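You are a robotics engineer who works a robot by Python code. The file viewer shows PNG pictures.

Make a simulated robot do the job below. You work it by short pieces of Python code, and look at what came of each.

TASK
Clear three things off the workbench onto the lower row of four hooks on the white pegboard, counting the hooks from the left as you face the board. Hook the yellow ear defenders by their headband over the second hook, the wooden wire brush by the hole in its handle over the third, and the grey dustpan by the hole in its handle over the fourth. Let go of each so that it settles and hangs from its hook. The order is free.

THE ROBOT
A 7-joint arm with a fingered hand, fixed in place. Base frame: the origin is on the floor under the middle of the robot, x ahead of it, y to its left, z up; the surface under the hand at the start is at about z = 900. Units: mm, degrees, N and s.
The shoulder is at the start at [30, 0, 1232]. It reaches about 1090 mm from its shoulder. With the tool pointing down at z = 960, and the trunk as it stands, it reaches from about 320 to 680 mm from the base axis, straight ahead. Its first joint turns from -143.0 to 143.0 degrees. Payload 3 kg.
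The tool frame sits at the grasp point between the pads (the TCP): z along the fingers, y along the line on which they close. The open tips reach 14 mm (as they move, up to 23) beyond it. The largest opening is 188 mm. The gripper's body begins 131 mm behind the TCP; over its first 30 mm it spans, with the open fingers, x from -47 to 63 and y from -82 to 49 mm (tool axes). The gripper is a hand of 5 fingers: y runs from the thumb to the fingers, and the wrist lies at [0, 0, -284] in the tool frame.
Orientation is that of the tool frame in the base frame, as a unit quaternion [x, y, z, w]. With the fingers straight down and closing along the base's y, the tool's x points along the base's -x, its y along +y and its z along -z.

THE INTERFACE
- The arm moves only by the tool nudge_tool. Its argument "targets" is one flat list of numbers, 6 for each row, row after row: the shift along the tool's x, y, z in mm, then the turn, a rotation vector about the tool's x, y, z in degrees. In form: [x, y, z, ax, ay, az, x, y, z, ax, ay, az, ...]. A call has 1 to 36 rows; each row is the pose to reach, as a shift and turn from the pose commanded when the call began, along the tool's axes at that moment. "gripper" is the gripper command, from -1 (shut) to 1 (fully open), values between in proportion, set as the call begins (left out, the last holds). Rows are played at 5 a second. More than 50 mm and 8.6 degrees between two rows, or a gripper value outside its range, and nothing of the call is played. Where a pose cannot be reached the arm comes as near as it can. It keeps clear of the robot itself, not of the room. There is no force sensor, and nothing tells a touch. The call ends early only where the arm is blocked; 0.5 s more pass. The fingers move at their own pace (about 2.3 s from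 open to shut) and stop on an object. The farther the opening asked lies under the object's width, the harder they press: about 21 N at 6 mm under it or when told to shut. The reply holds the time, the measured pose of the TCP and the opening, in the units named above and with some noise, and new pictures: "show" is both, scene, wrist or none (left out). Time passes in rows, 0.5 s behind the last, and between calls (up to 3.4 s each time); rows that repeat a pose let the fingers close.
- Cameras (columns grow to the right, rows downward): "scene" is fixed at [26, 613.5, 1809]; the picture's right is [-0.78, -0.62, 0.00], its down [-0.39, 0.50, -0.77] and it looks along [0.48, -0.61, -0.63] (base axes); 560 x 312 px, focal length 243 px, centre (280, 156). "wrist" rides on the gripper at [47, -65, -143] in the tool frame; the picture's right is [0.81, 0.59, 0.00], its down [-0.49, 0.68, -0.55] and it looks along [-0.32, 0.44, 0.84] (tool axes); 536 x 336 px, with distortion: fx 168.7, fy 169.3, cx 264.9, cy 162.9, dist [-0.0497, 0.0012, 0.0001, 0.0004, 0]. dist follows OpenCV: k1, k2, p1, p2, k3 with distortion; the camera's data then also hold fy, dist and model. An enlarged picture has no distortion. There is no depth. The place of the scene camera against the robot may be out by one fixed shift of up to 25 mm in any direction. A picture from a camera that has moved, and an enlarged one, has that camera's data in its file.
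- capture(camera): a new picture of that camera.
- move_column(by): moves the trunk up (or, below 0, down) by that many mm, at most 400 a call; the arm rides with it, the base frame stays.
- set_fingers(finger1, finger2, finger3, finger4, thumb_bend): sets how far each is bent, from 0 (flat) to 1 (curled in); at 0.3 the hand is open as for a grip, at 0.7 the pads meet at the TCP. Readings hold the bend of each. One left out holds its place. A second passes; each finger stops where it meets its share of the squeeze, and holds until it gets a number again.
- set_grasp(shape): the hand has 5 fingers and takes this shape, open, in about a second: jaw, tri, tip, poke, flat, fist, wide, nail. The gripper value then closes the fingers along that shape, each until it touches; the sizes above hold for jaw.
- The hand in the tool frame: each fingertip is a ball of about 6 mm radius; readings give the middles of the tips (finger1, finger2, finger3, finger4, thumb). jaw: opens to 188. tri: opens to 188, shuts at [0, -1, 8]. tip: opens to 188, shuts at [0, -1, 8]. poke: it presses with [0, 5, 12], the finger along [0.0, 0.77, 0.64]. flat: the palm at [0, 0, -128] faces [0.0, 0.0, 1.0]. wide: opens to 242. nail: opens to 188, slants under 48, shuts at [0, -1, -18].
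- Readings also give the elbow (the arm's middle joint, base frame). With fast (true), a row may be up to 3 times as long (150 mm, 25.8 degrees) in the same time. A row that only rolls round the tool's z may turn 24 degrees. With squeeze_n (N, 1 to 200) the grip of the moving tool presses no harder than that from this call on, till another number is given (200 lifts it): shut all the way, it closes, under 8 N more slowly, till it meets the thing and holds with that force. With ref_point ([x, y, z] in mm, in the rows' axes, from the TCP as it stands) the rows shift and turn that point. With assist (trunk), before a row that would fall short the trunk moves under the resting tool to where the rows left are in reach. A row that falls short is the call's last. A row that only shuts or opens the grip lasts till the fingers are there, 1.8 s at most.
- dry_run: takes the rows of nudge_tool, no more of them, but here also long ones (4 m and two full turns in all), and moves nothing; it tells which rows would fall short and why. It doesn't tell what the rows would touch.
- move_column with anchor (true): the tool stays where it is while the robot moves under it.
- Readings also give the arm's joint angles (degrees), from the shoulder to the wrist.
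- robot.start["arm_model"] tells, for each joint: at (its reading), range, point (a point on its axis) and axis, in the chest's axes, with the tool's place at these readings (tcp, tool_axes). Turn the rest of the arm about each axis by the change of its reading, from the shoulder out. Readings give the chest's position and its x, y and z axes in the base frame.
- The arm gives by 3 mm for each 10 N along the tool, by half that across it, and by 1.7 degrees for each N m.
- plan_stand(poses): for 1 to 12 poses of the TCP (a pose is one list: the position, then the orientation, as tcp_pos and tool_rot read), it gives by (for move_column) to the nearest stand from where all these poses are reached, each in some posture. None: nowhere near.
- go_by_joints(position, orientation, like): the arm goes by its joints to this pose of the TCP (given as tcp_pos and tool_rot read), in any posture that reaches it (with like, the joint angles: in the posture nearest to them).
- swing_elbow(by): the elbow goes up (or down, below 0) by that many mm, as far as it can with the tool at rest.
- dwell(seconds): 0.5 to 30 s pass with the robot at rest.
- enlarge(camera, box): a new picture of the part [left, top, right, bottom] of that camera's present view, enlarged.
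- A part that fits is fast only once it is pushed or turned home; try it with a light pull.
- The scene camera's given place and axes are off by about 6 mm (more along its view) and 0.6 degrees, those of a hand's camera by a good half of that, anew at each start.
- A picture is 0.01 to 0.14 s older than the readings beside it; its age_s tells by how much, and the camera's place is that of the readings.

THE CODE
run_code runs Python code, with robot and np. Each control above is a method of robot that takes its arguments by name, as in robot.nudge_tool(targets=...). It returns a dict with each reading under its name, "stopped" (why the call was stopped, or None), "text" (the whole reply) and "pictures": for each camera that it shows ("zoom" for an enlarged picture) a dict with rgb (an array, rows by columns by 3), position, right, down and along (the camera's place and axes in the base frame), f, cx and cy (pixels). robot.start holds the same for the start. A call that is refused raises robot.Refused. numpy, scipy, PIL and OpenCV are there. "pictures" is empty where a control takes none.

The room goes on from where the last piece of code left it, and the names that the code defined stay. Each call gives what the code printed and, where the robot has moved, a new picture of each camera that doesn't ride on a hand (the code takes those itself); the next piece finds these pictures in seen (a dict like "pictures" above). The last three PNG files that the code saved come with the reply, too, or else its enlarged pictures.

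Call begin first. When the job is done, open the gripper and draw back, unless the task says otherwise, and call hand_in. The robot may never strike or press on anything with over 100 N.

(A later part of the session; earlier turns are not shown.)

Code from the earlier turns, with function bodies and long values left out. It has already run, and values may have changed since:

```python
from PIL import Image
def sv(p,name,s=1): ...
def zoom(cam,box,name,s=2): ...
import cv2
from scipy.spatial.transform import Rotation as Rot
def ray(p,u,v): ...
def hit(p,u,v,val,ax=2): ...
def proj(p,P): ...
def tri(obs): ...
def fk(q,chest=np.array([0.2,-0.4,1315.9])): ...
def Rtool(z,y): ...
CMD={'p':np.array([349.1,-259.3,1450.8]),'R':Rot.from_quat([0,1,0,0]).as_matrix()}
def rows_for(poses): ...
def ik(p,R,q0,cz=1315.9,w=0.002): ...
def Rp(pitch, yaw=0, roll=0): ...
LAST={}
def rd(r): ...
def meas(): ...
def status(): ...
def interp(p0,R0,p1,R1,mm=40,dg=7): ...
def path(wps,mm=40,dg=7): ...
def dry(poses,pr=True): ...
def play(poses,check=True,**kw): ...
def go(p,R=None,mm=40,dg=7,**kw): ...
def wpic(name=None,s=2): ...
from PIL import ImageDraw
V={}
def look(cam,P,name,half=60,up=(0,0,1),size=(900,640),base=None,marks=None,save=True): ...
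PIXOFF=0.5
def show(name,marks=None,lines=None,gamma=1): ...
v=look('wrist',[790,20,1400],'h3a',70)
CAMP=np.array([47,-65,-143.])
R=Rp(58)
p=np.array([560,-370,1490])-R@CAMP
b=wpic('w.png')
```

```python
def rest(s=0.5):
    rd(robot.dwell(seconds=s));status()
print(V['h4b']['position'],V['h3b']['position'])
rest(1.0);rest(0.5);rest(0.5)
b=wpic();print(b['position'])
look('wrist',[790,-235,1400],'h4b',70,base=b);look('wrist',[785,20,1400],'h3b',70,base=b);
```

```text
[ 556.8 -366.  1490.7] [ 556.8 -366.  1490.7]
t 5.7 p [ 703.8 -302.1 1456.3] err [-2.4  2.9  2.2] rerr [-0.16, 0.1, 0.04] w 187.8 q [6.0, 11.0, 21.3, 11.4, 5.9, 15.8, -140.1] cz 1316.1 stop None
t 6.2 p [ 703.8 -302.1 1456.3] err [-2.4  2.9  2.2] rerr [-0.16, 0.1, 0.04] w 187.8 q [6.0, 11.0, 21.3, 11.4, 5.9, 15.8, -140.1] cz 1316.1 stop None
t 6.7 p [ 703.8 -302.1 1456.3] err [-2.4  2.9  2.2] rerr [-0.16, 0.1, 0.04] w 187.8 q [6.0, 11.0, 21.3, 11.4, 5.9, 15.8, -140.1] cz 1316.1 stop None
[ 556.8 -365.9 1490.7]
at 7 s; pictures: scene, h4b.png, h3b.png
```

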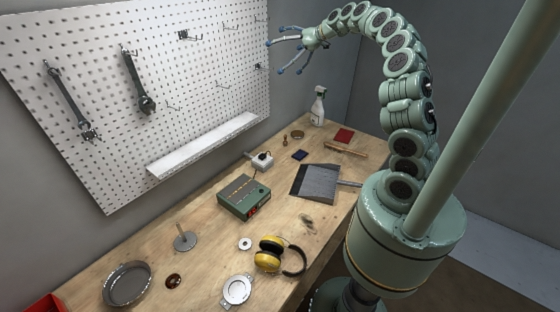

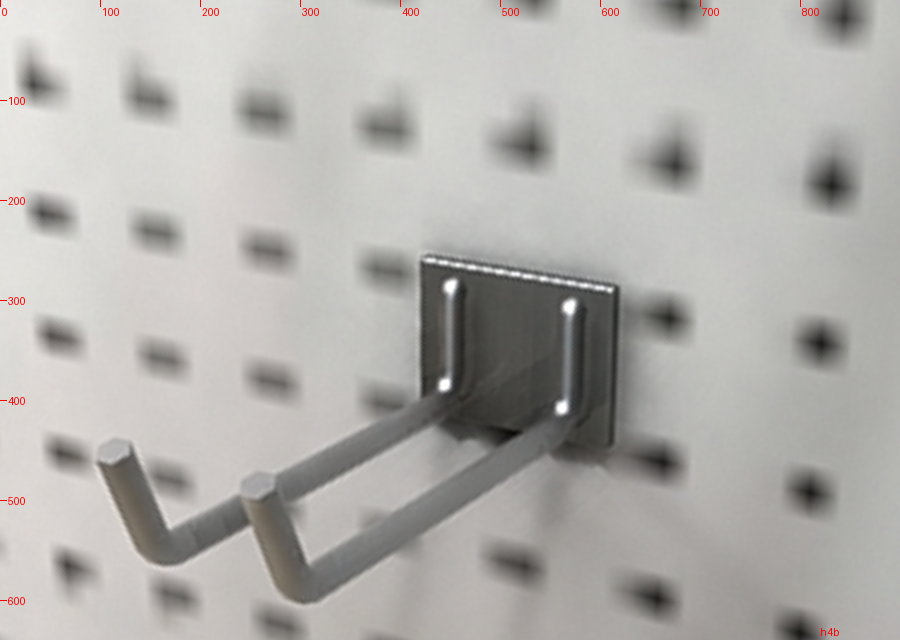

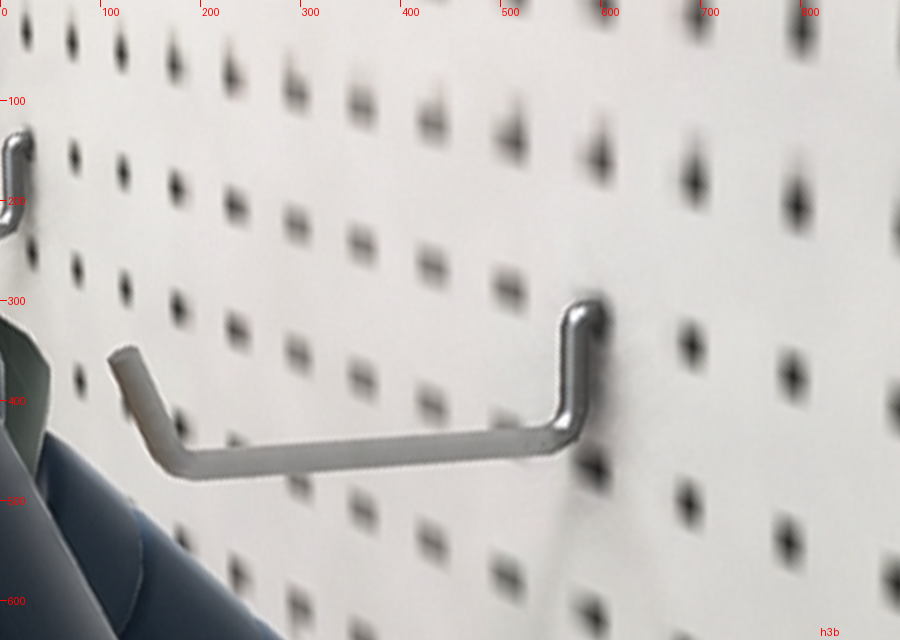

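```python
def sync():
    CMD['p'],CMD['R']=meas()
for a,b_ in [((288,375),(123,354)),((317,491),(178,465)),((505,440),(572,438))]:
    print(tri([(V['h3a'],*a),(V['h3b'],*b_)]))
sync()
go([600,-280,1450],Rp(58))
sync()
R=Rp(55,yaw=-45);p=np.array([530,-60,1500])-R@CAMP;print(p)
go(p,R);rest()
b=wpic('w.png')
look('wrist',[790,-235,1400],'h4c',70,base=b);
```

```text
(array([ 728. ,   16.5, 1400.9]), array([0.5, 0.5]))
(array([ 736.3,   16.4, 1383.3]), array([0.5, 0.5]))
(array([ 806.2,   17.6, 1378.8]), array([0.2, 0.2]))
t 7.8 p [ 604.3 -280.7 1448.4] err [ 4.3 -0.7 -1.6] rerr [0.1, -0.41, 0.06] w 187.8 q [20.0, 4.0, 22.5, 21.3, -4.4, 10.7, -138.4] cz 1317.3 stop None
[ 677.9 -115.9 1456.5]
t 9.7 p [ 673.2 -116.7 1453.5] err [-4.7 -0.8 -3. ] rerr [-0.3, 0.33, -0.61] w 187.8 q [38.5, 5.7, -30.3, 10.9, 14.3, 20.5, -35.3] cz 1317.5 stop None
t 10.2 p [ 675.1 -118.9 1455.7] err [-2.8 -3.  -0.8] rerr [-0.24, 0.36, -0.43] w 187.8 q [38.4, 5.7, -30.1, 11.0, 14.4, 20.4, -35.6] cz 1317.6 stop None
at 10 s; pictures: scene, w.png, h4c.png
```

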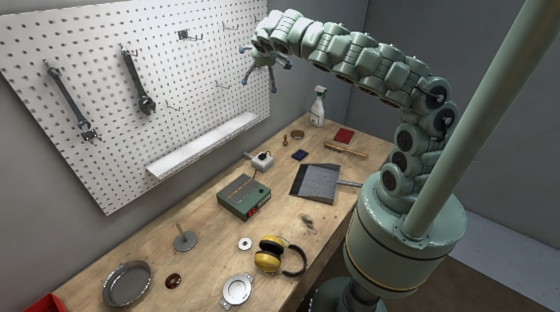

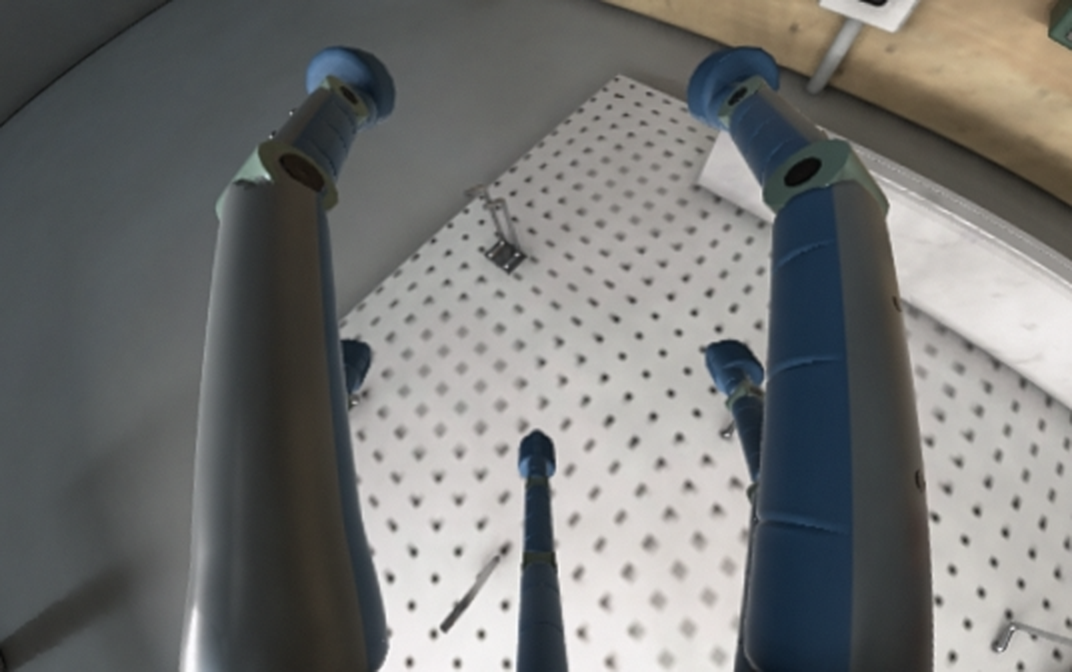

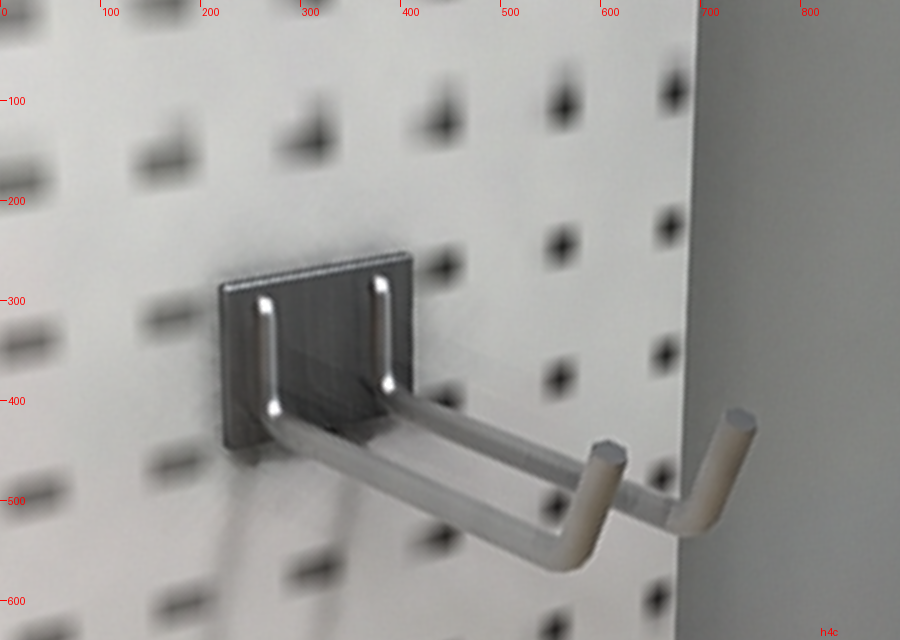

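```python
CMD['p']=CMD['p']+np.array([-1.9,-2.2,-0.6]);CMD['R']=Rot.from_rotvec([0.06,0.31,-0.1],degrees=True).as_matrix()@CMD['R']
for a,b_ in [((115,451),(608,452)),((259,485),(740,419)),((163,550),(566,555)),((301,586),(696,520)),((445,398),(275,425)),((563,423),(390,399)),((423,256),(220,285)),((618,286),(412,254))]:
    print(tri([(V['h4b'],*a),(V['h4c'],*b_)]))
play(path([([580,-60,1440],Rp(60,0,0)),([570,0,1440],Rp(60,0,90)),([590,70,1430],Rp(60,0,180))]));rest()
b=wpic('w.png')
look('wrist',[770,17,1390],'h3d',60,base=b);
look('wrist',[770,-235,1390],'h4d',70,base=b);
```

```text
(array([ 728.7, -219.2, 1399.2]), array([1.8, 1.8]))
(array([ 729.1, -242. , 1399. ]), array([1.8, 1.8]))
(array([ 737.3, -219.4, 1381.3]), array([2., 2.]))
(array([ 737.5, -242.2, 1381.2]), array([1.8, 1.8]))
(array([ 817.4, -218.9, 1376.1]), array([1.3, 1.3]))
(array([ 818. , -241.7, 1375.8]), array([1.5, 1.5]))
(array([ 821.9, -211.9, 1400.1]), array([1.4, 1.4]))
(array([ 822.5, -249.1, 1399.8]), array([1., 1.]))
t 17.5 p [ 590.    70.1 1429.7] err [ 0.   0.1 -0.3] rerr [-0.04, 0.1, -0.16] w 187.8 q [-22.5, -2.2, 19.4, 31.9, 68.2, -14.2, 1.4] cz 1316.7 stop None
t 18.0 p [ 589.6   69.9 1430.1] err [-0.4 -0.1  0.1] rerr [-0.1, -0.0, -0.06] w 187.8 q [-22.5, -2.2, 19.3, 31.9, 68.2, -14.2, 1.5] cz 1316.7 stop None
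at 18 s; pictures: scene, w.png, h3d.png, h4d.png
```

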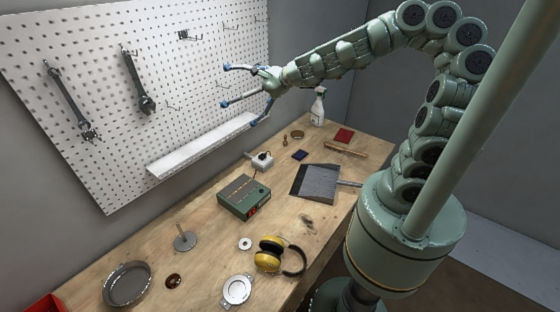

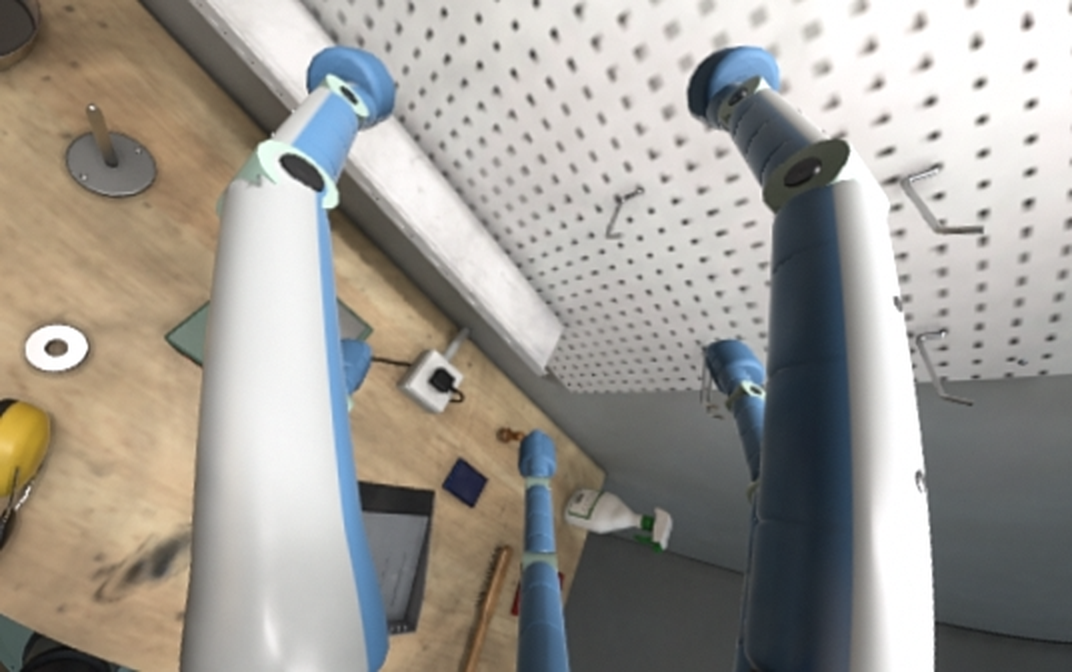

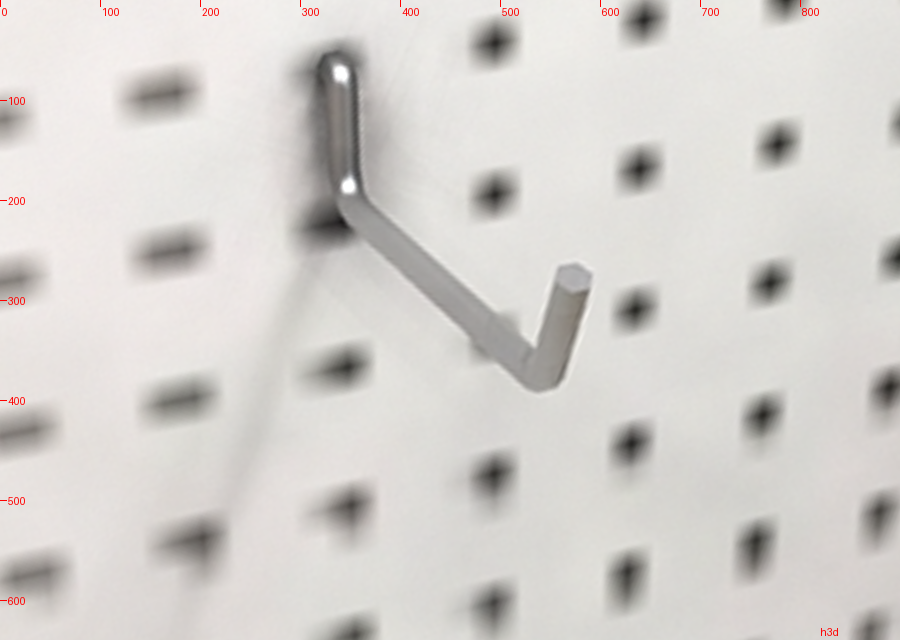

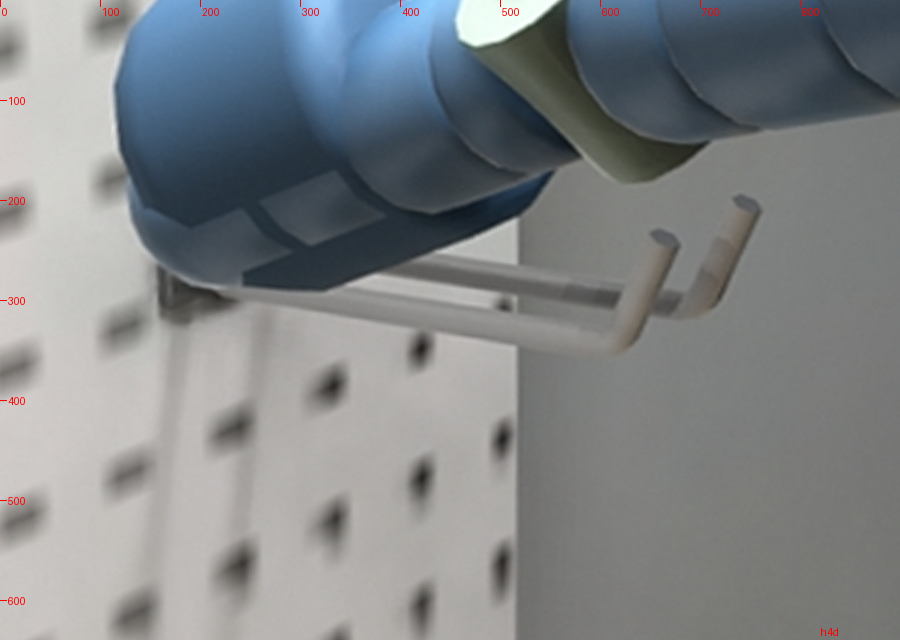

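```python
go([600,290,1430],Rp(60,10,180));rest()
b=wpic()
look('wrist',[770,245,1390],'h2e',60,base=b);
look('wrist',[770,17,1390],'h3e',60,base=b);
look('wrist',[770,-235,1390],'h4e',90,base=b);
```

```text
t 20.4 p [ 598.9  289.9 1432.1] err [-1.1 -0.1  2.1] rerr [0.05, 0.19, -0.03] w 187.8 q [-53.7, 3.0, 15.7, 26.0, 79.0, -15.6, 1.2] cz 1316.7 stop None
t 20.9 p [ 599.1  289.8 1432.2] err [-0.9 -0.2  2.2] rerr [0.05, 0.19, -0.03] w 187.8 q [-53.8, 3.0, 15.7, 25.9, 79.1, -15.6, 1.1] cz 1316.7 stop None
at 21 s; pictures: scene, h2e.png, h3e.png, h4e.png
```

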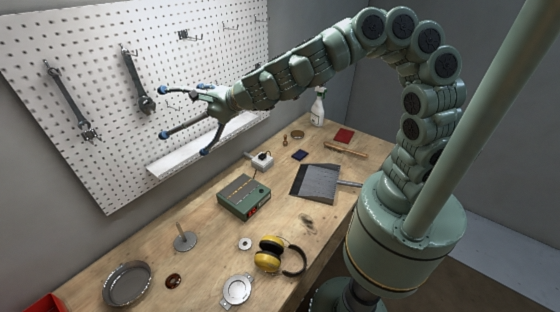

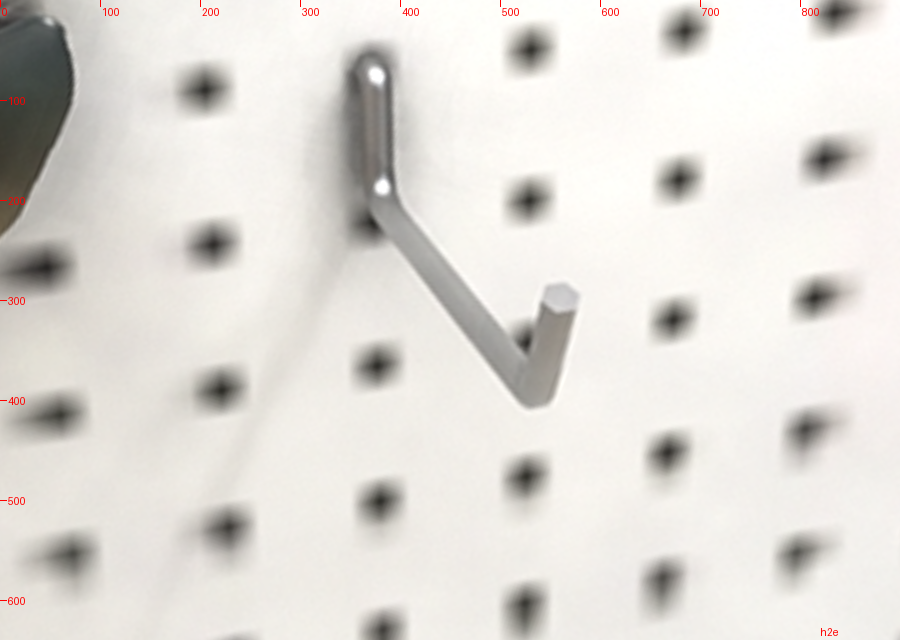

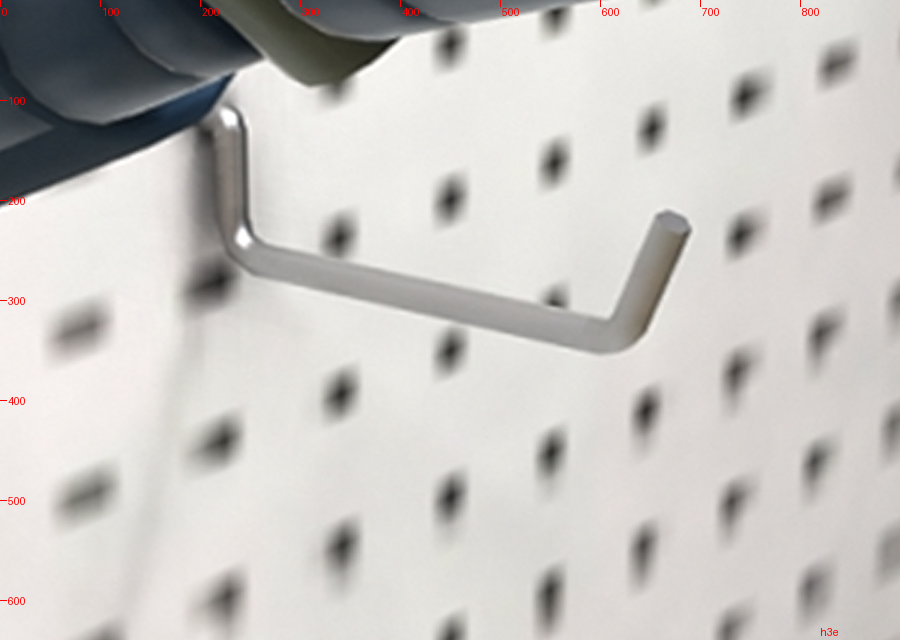

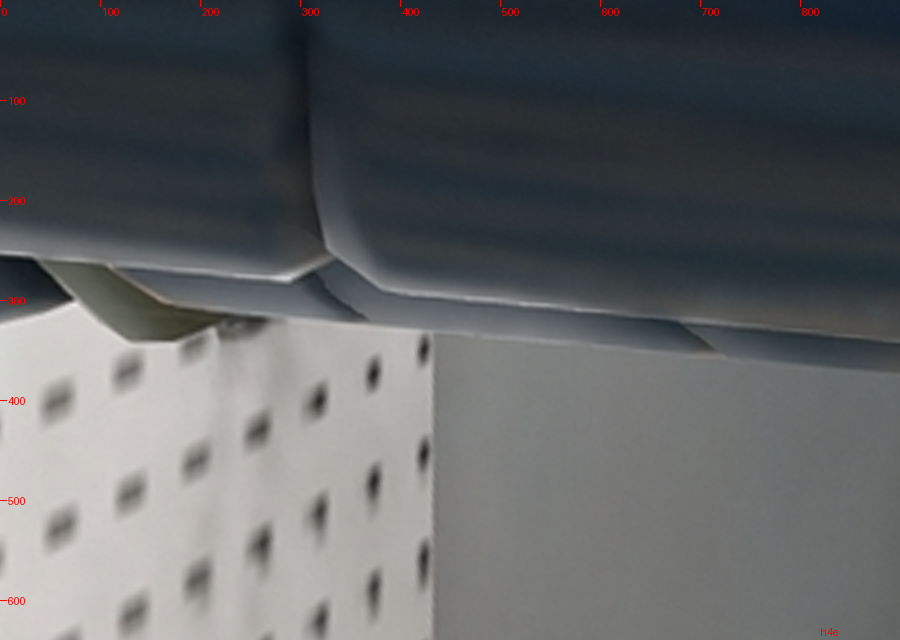

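```python
go([480,200,1330],Rp(45,0,150));rest()
look('scene',[790,245,1400],'h2s',100);
look('scene',[790,17,1400],'h3s',100);
look('scene',[790,-235,1400],'h4s',100);
```

```text
t 22.6 p [ 480.4  200.2 1329. ] err [ 0.4  0.2 -1. ] rerr [0.06, 0.13, 0.11] w 187.8 q [-50.3, -0.9, 18.2, 32.3, 86.1, -20.2, -18.4] cz 1316.6 stop None
t 23.1 p [ 480.3  200.2 1328.6] err [ 0.3  0.2 -1.4] rerr [0.06, 0.13, 0.11] w 187.8 q [-50.3, -0.9, 18.2, 32.3, 86.1, -20.2, -18.3] cz 1316.6 stop None
at 23 s; pictures: scene, h2s.png, h3s.png, h4s.png
```

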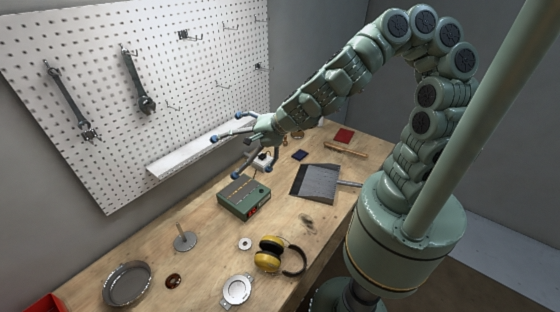

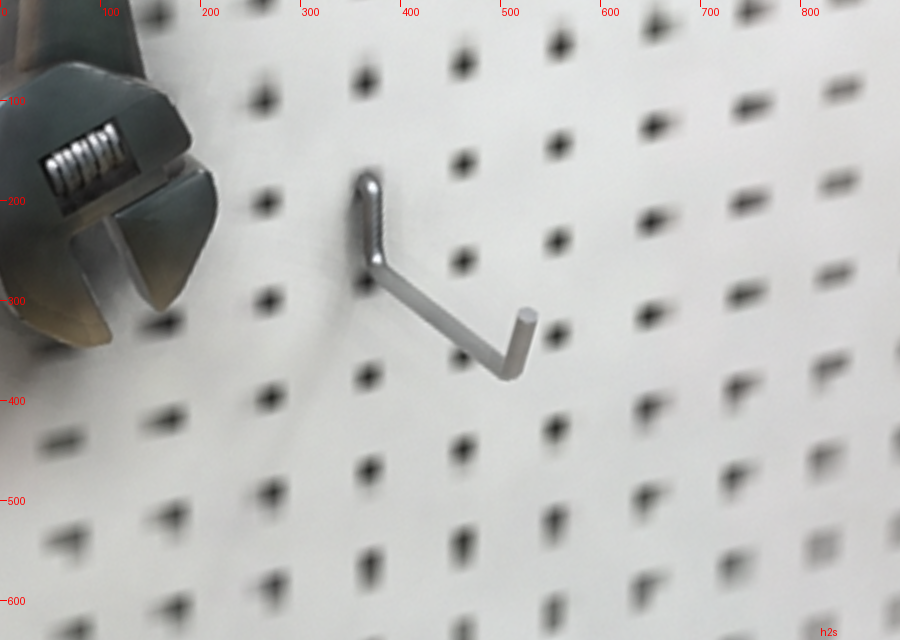

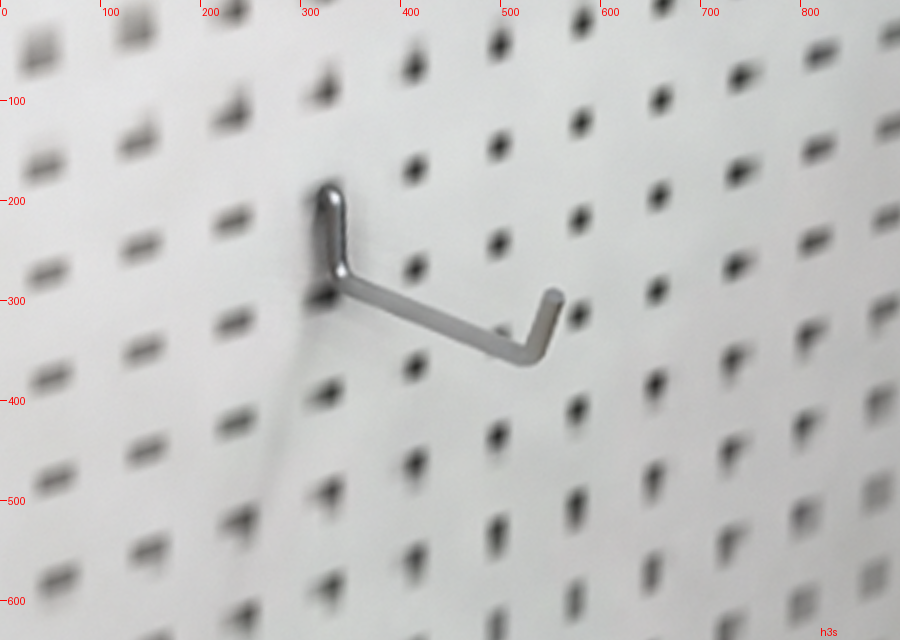

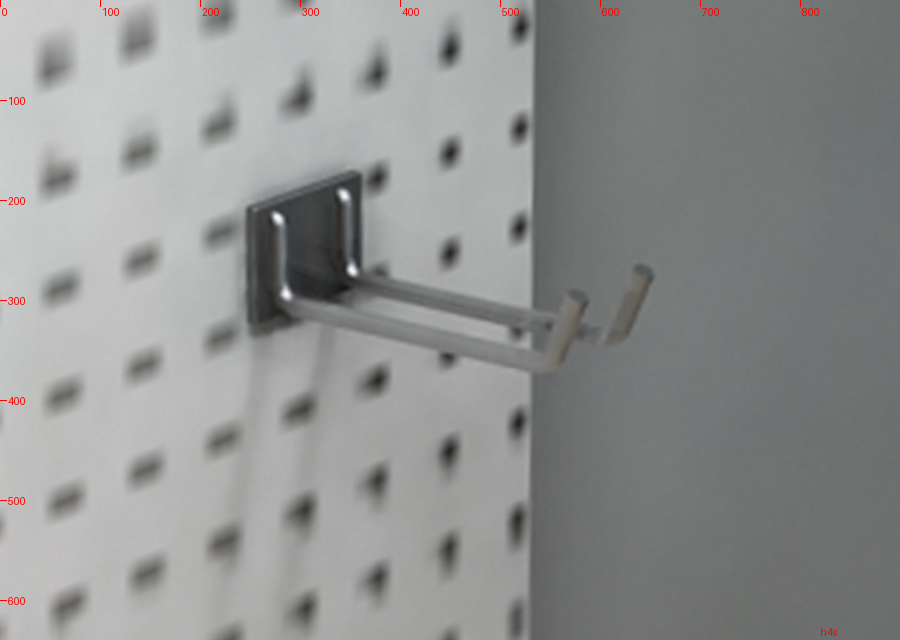

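```python
play(path([([420,220,1200],Rp(10,0,110)),([380,240,1130],Rp(0,0,110))]));rest()
b=wpic('w.png')
look('wrist',[310,245,935],'e1',140,up=(1,0,0),base=b);
```

```text
t 26.4 p [ 380.7  239.4 1131. ] err [ 0.7 -0.6  1. ] rerr [-0.03, -0.16, -0.04] w 187.8 q [-57.4, 8.1, 29.4, 23.9, 118.7, -21.0, -97.3] cz 1318.1 stop None
t 26.9 p [ 380.8  239.3 1130.9] err [ 0.8 -0.7  0.9] rerr [-0.03, -0.16, -0.04] w 187.8 q [-57.4, 8.1, 29.4, 23.9, 118.7, -21.0, -97.3] cz 1318.1 stop None
at 27 s; pictures: scene, w.png, e1.png
```

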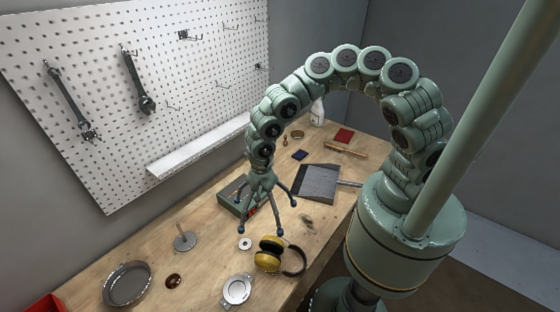

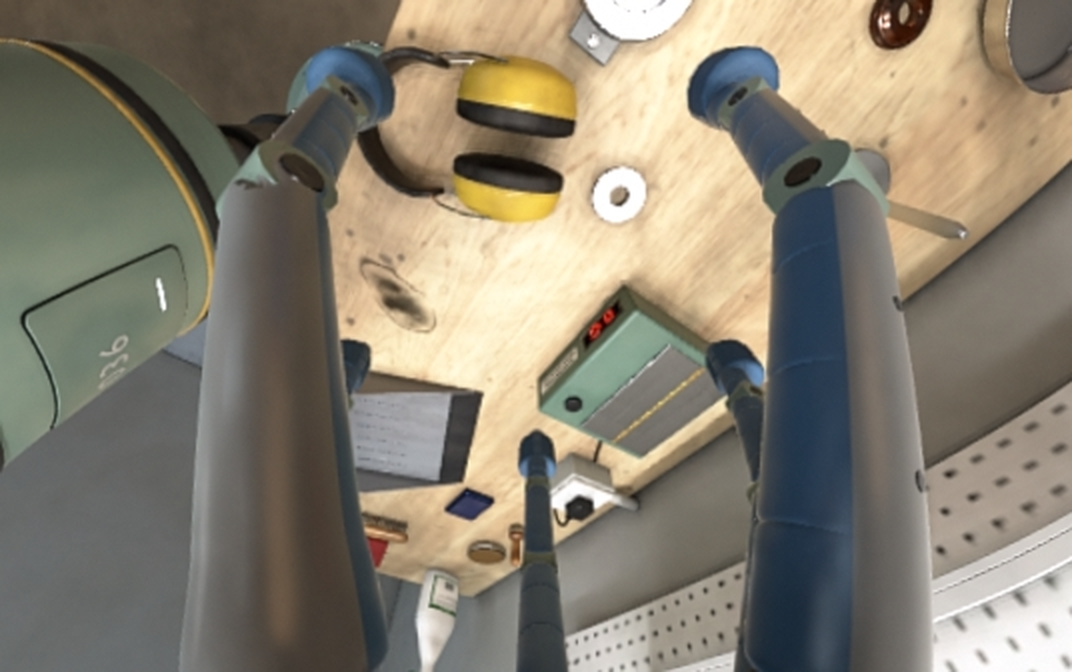

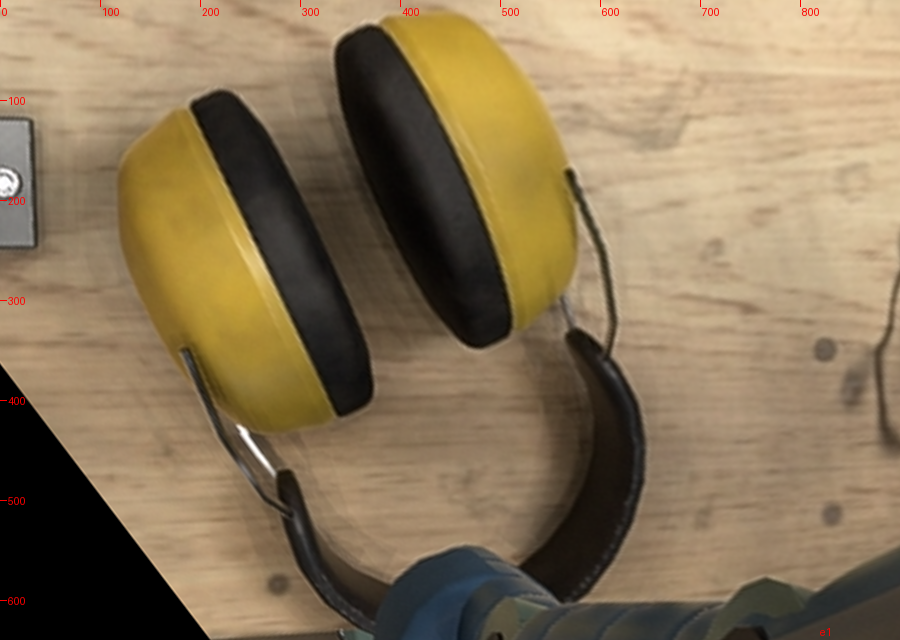

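```python
def goj(p,R,like=None):
    p=np.asarray(p,float)
    if like is None:
        az=-np.degrees(np.arctan2(p[1],p[0]))
        best=None
        for q7 in(-120,0,120):
            q,e=ik(p,R,np.array([az,15,0,15,0,15,q7]),LAST['chest position'][2])
            sc=e+abs(q[4])*0.01
            if best is None or sc<best[0]:best=(sc,q)
        like=best[1];print('like',like,best[0])
    r=rd(robot.go_by_joints(position=[float(x) for x in p],orientation=[float(x) for x in Rot.from_matrix(R).as_quat()],like=[float(x) for x in like]))
    CMD['p'],CMD['R']=p,R
    status()
    if r['stopped']:print(r['text'])
go([400,220,1180],Rp(0,0,60))
goj([330,200,1140],Rp(0,0,0));rest()
b=wpic('w.png')
look('wrist',[310,245,935],'e2',160,up=(1,0,0),base=b);
```

```text
t 29.0 p [ 400.   220.2 1179.9] err [ 0.   0.2 -0.1] rerr [-0.26, 0.02, 0.1] w 187.8 q [-58.7, 6.3, 29.7, 21.6, 121.6, -24.4, -154.8] cz 1313.9 stop None
like [-34.5  16.    0.3  23.2  -0.7  13.2 -55.5] 0.006580145382854612
t 33.4 p [ 329.3  200.6 1139.8] err [-0.7  0.6 -0.2] rerr [0.23, 0.11, 0.0] w 187.8 q [-33.6, 6.9, 0.4, 30.4, -0.6, 12.5, -56.1] cz 1317.7 stop None
t 34.0 p [ 329.5  200.4 1139.7] err [-0.5  0.4 -0.3] rerr [0.23, 0.11, 0.0] w 187.8 q [-33.6, 6.9, 0.3, 30.4, -0.6, 12.5, -56.1] cz 1317.7 stop None
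at 34 s; pictures: scene, w.png, e2.png
```

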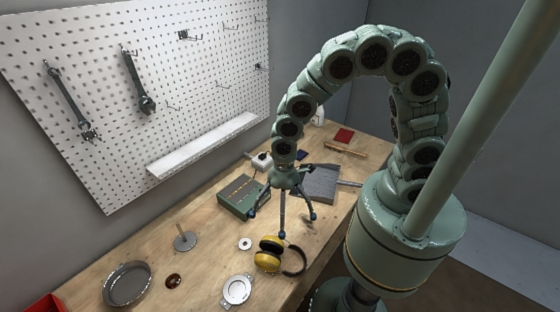

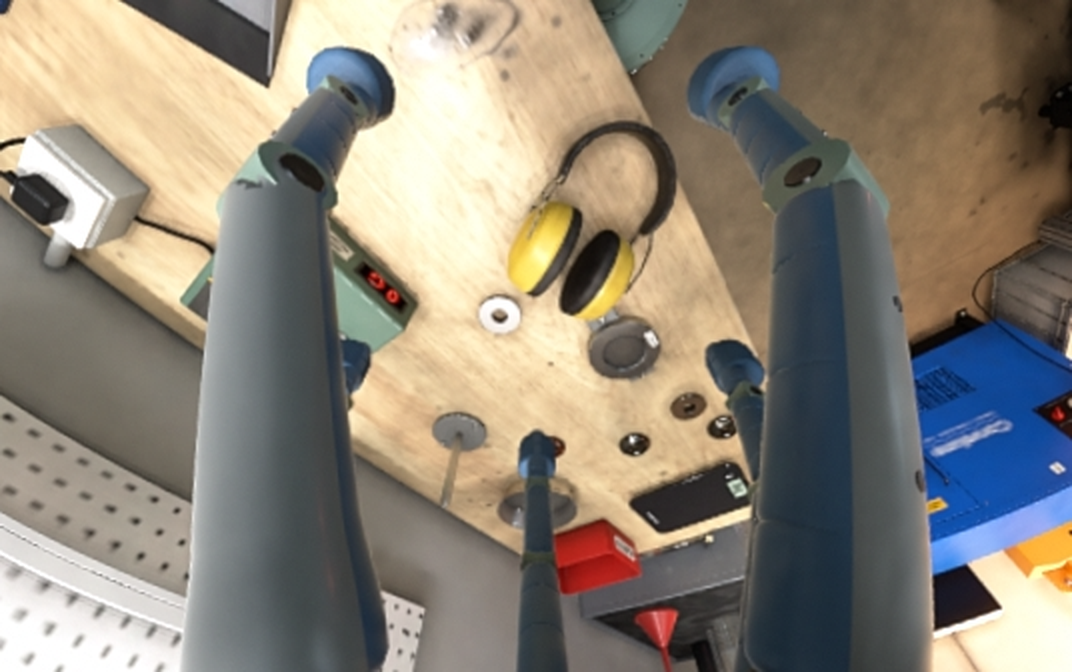

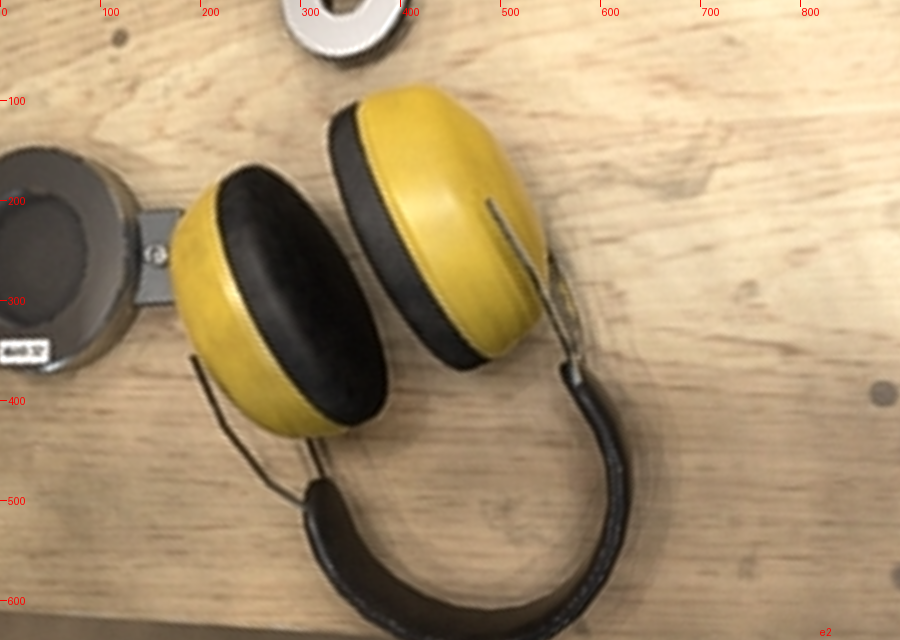

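```python
go([340,-230,1160],Rp(0,0,20));rest()
look('scene',[310,245,935],'es',160,up=(1,0,0))
b=wpic()
look('wrist',[400,-190,930],'d1',260,up=(0,1,0),base=b);
look('wrist',[270,-230,960],'d1h',90,up=(0,1,0),base=b);
```

```text
t 37.4 p [ 340.4 -228.3 1161.1] err [0.4 1.7 1.1] rerr [-0.11, 0.02, 0.3] w 187.8 q [29.2, 7.1, 11.6, 28.0, -29.3, 16.4, -88.2] cz 1317.7 stop None
t 37.9 p [ 340.9 -227.8 1161. ] err [0.9 2.2 1. ] rerr [0.0, 0.0, 0.3] w 187.8 q [29.2, 7.1, 11.6, 28.0, -29.2, 16.4, -88.2] cz 1317.7 stop None
at 38 s; pictures: scene, es.png, d1.png, d1h.png
```

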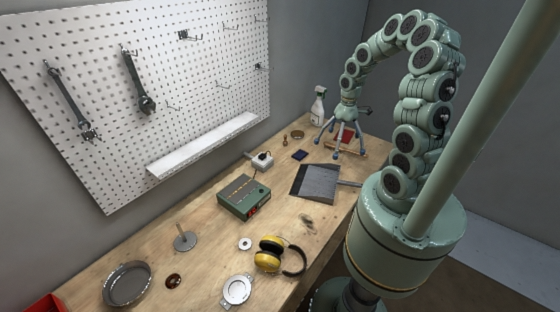

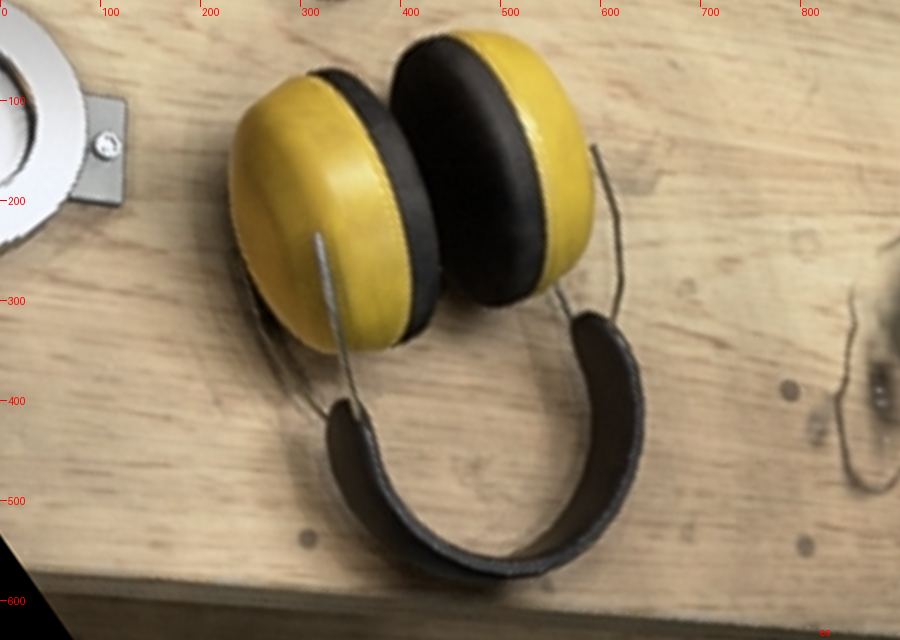

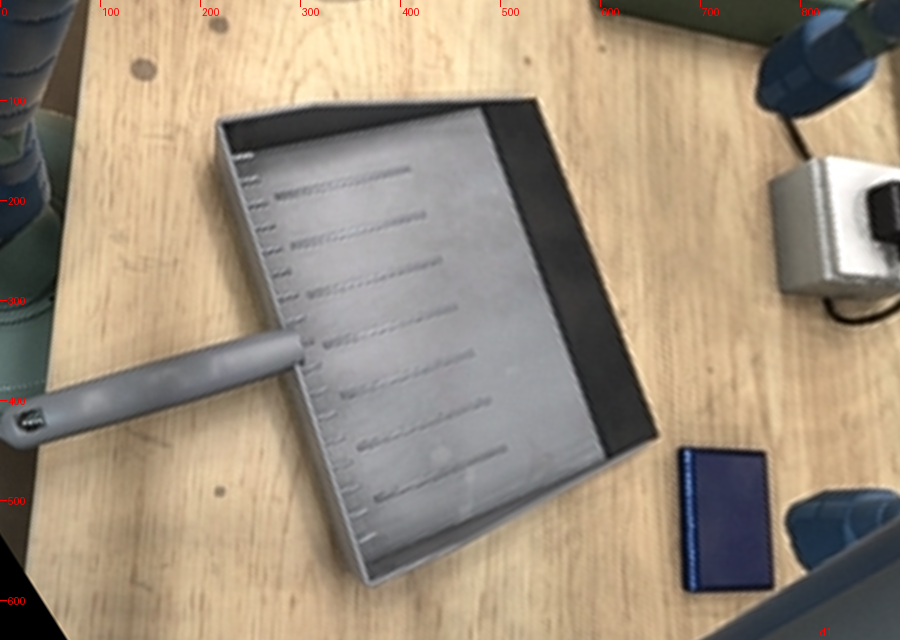

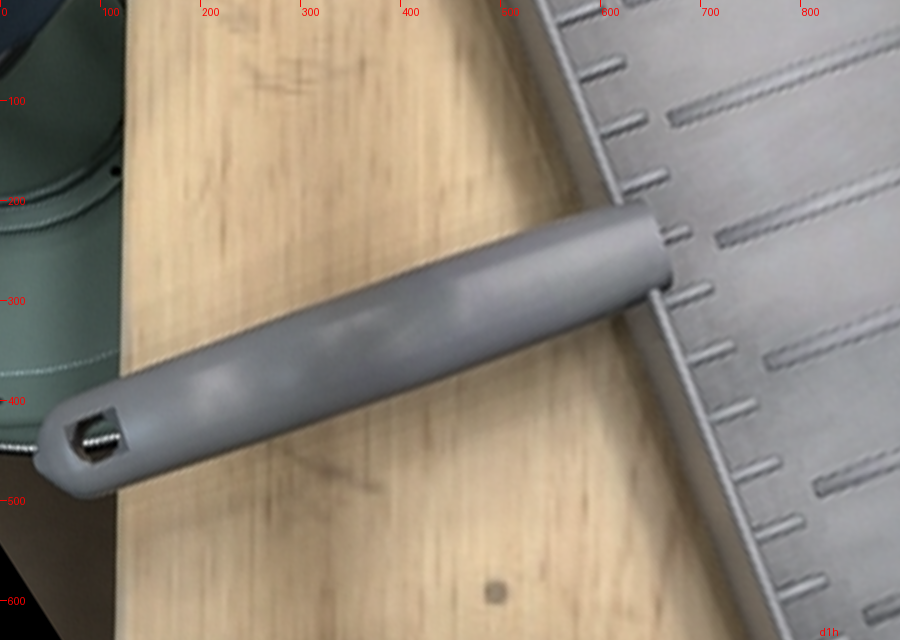

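```python
go([300,-300,1060],Rp(0,0,60));rest()
b=wpic()
look('wrist',[260,-235,960],'d2h',90,up=(0,1,0),base=b);
look('wrist',[200,-256,960],'d2z',30,up=(0,1,0),base=b);
go([330,-200,1080],Rp(0,0,170));rest()
b=wpic()
look('wrist',[260,-235,960],'d3h',90,up=(0,1,0),base=b);
```

```text
t 40.2 p [ 300.5 -301.3 1061.8] err [ 0.5 -1.3  1.8] rerr [0.26, -0.02, -0.0] w 187.8 q [44.3, 12.5, 7.0, 28.1, -21.3, 10.4, -64.5] cz 1317.7 stop None
t 40.7 p [ 300.5 -301.1 1061.8] err [ 0.5 -1.1  1.8] rerr [0.26, -0.02, -0.0] w 187.8 q [44.3, 12.5, 7.0, 28.2, -21.3, 10.4, -64.5] cz 1317.7 stop None
t 44.3 p [ 329.8 -200.3 1081.6] err [-0.2 -0.3  1.6] rerr [-0.21, -0.25, -0.24] w 187.8 q [36.7, 9.5, -8.7, 31.4, 33.1, 9.6, 22.2] cz 1317.7 stop None
t 44.8 p [ 330.1 -200.3 1080.5] err [ 0.1 -0.3  0.5] rerr [0.03, -0.34, -0.02] w 187.8 q [36.8, 9.5, -8.6, 31.3, 33.0, 9.6, 22.1] cz 1317.7 stop None
at 45 s; pictures: scene, d2h.png, d2z.png, d3h.png
```

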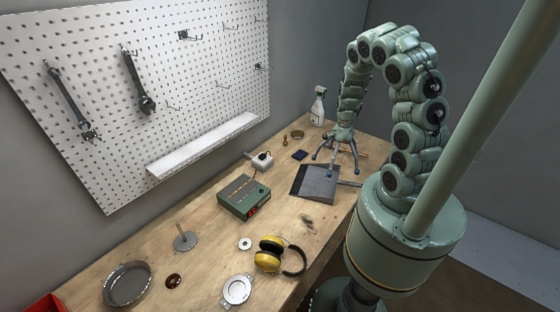

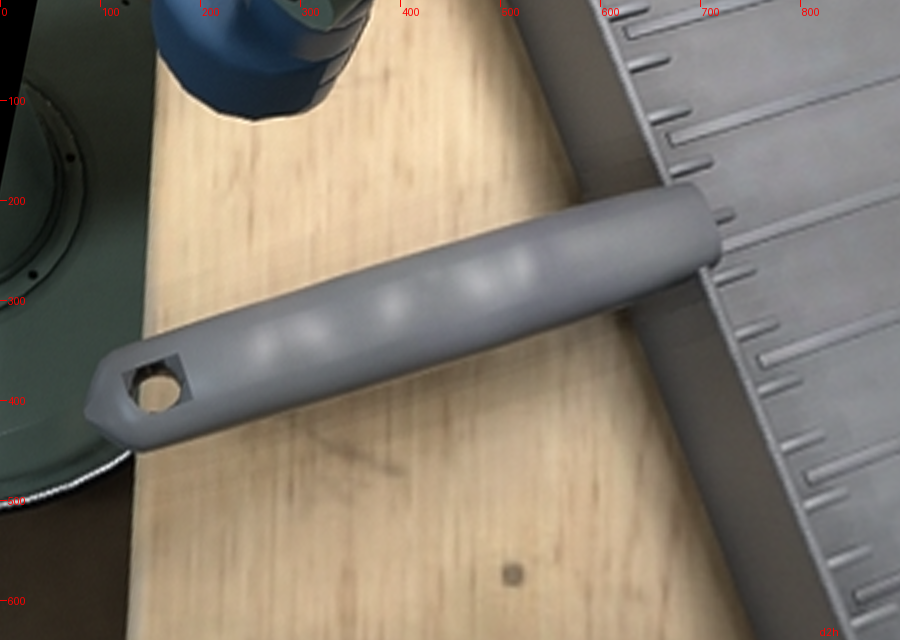

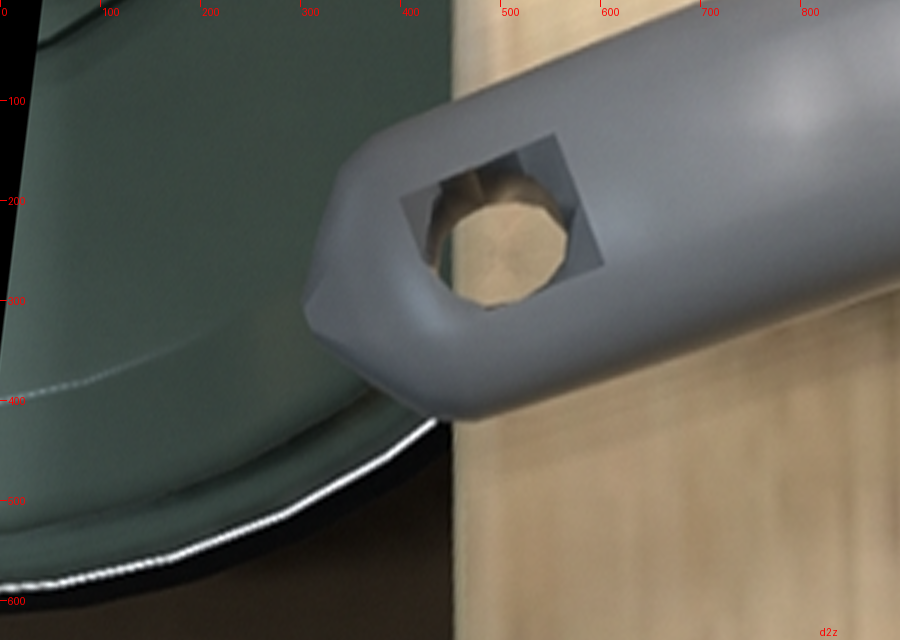

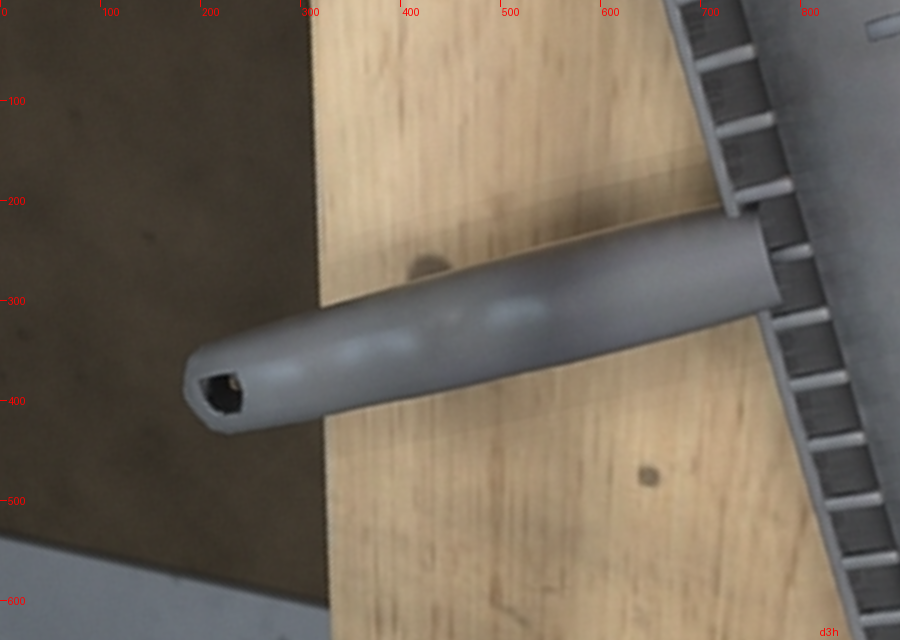

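```python
go([400,-430,1090],Rp(0,0,150));rest()
b=wpic()
look('scene',[400,-190,930],'ds',240,up=(0,0,1))
look('wrist',[420,-490,935],'b1',170,up=(0,1,0),base=b);
look('wrist',[300,-512,935],'b1z',40,up=(0,1,0),base=b);
```

```text
t 46.6 p [ 400.4 -430.6 1090.5] err [ 0.4 -0.6  0.5] rerr [0.11, 0.03, -0.09] w 187.8 q [66.5, 20.2, -13.0, 12.2, 13.6, 22.9, 11.7] cz 1318.1 stop None
t 47.1 p [ 400.4 -431.1 1090.3] err [ 0.4 -1.1  0.3] rerr [-0.05, -0.25, -0.09] w 187.8 q [66.4, 20.1, -13.0, 12.3, 13.7, 22.8, 11.6] cz 1318.1 stop None
at 47 s; pictures: scene, ds.png, b1.png, b1z.png
```

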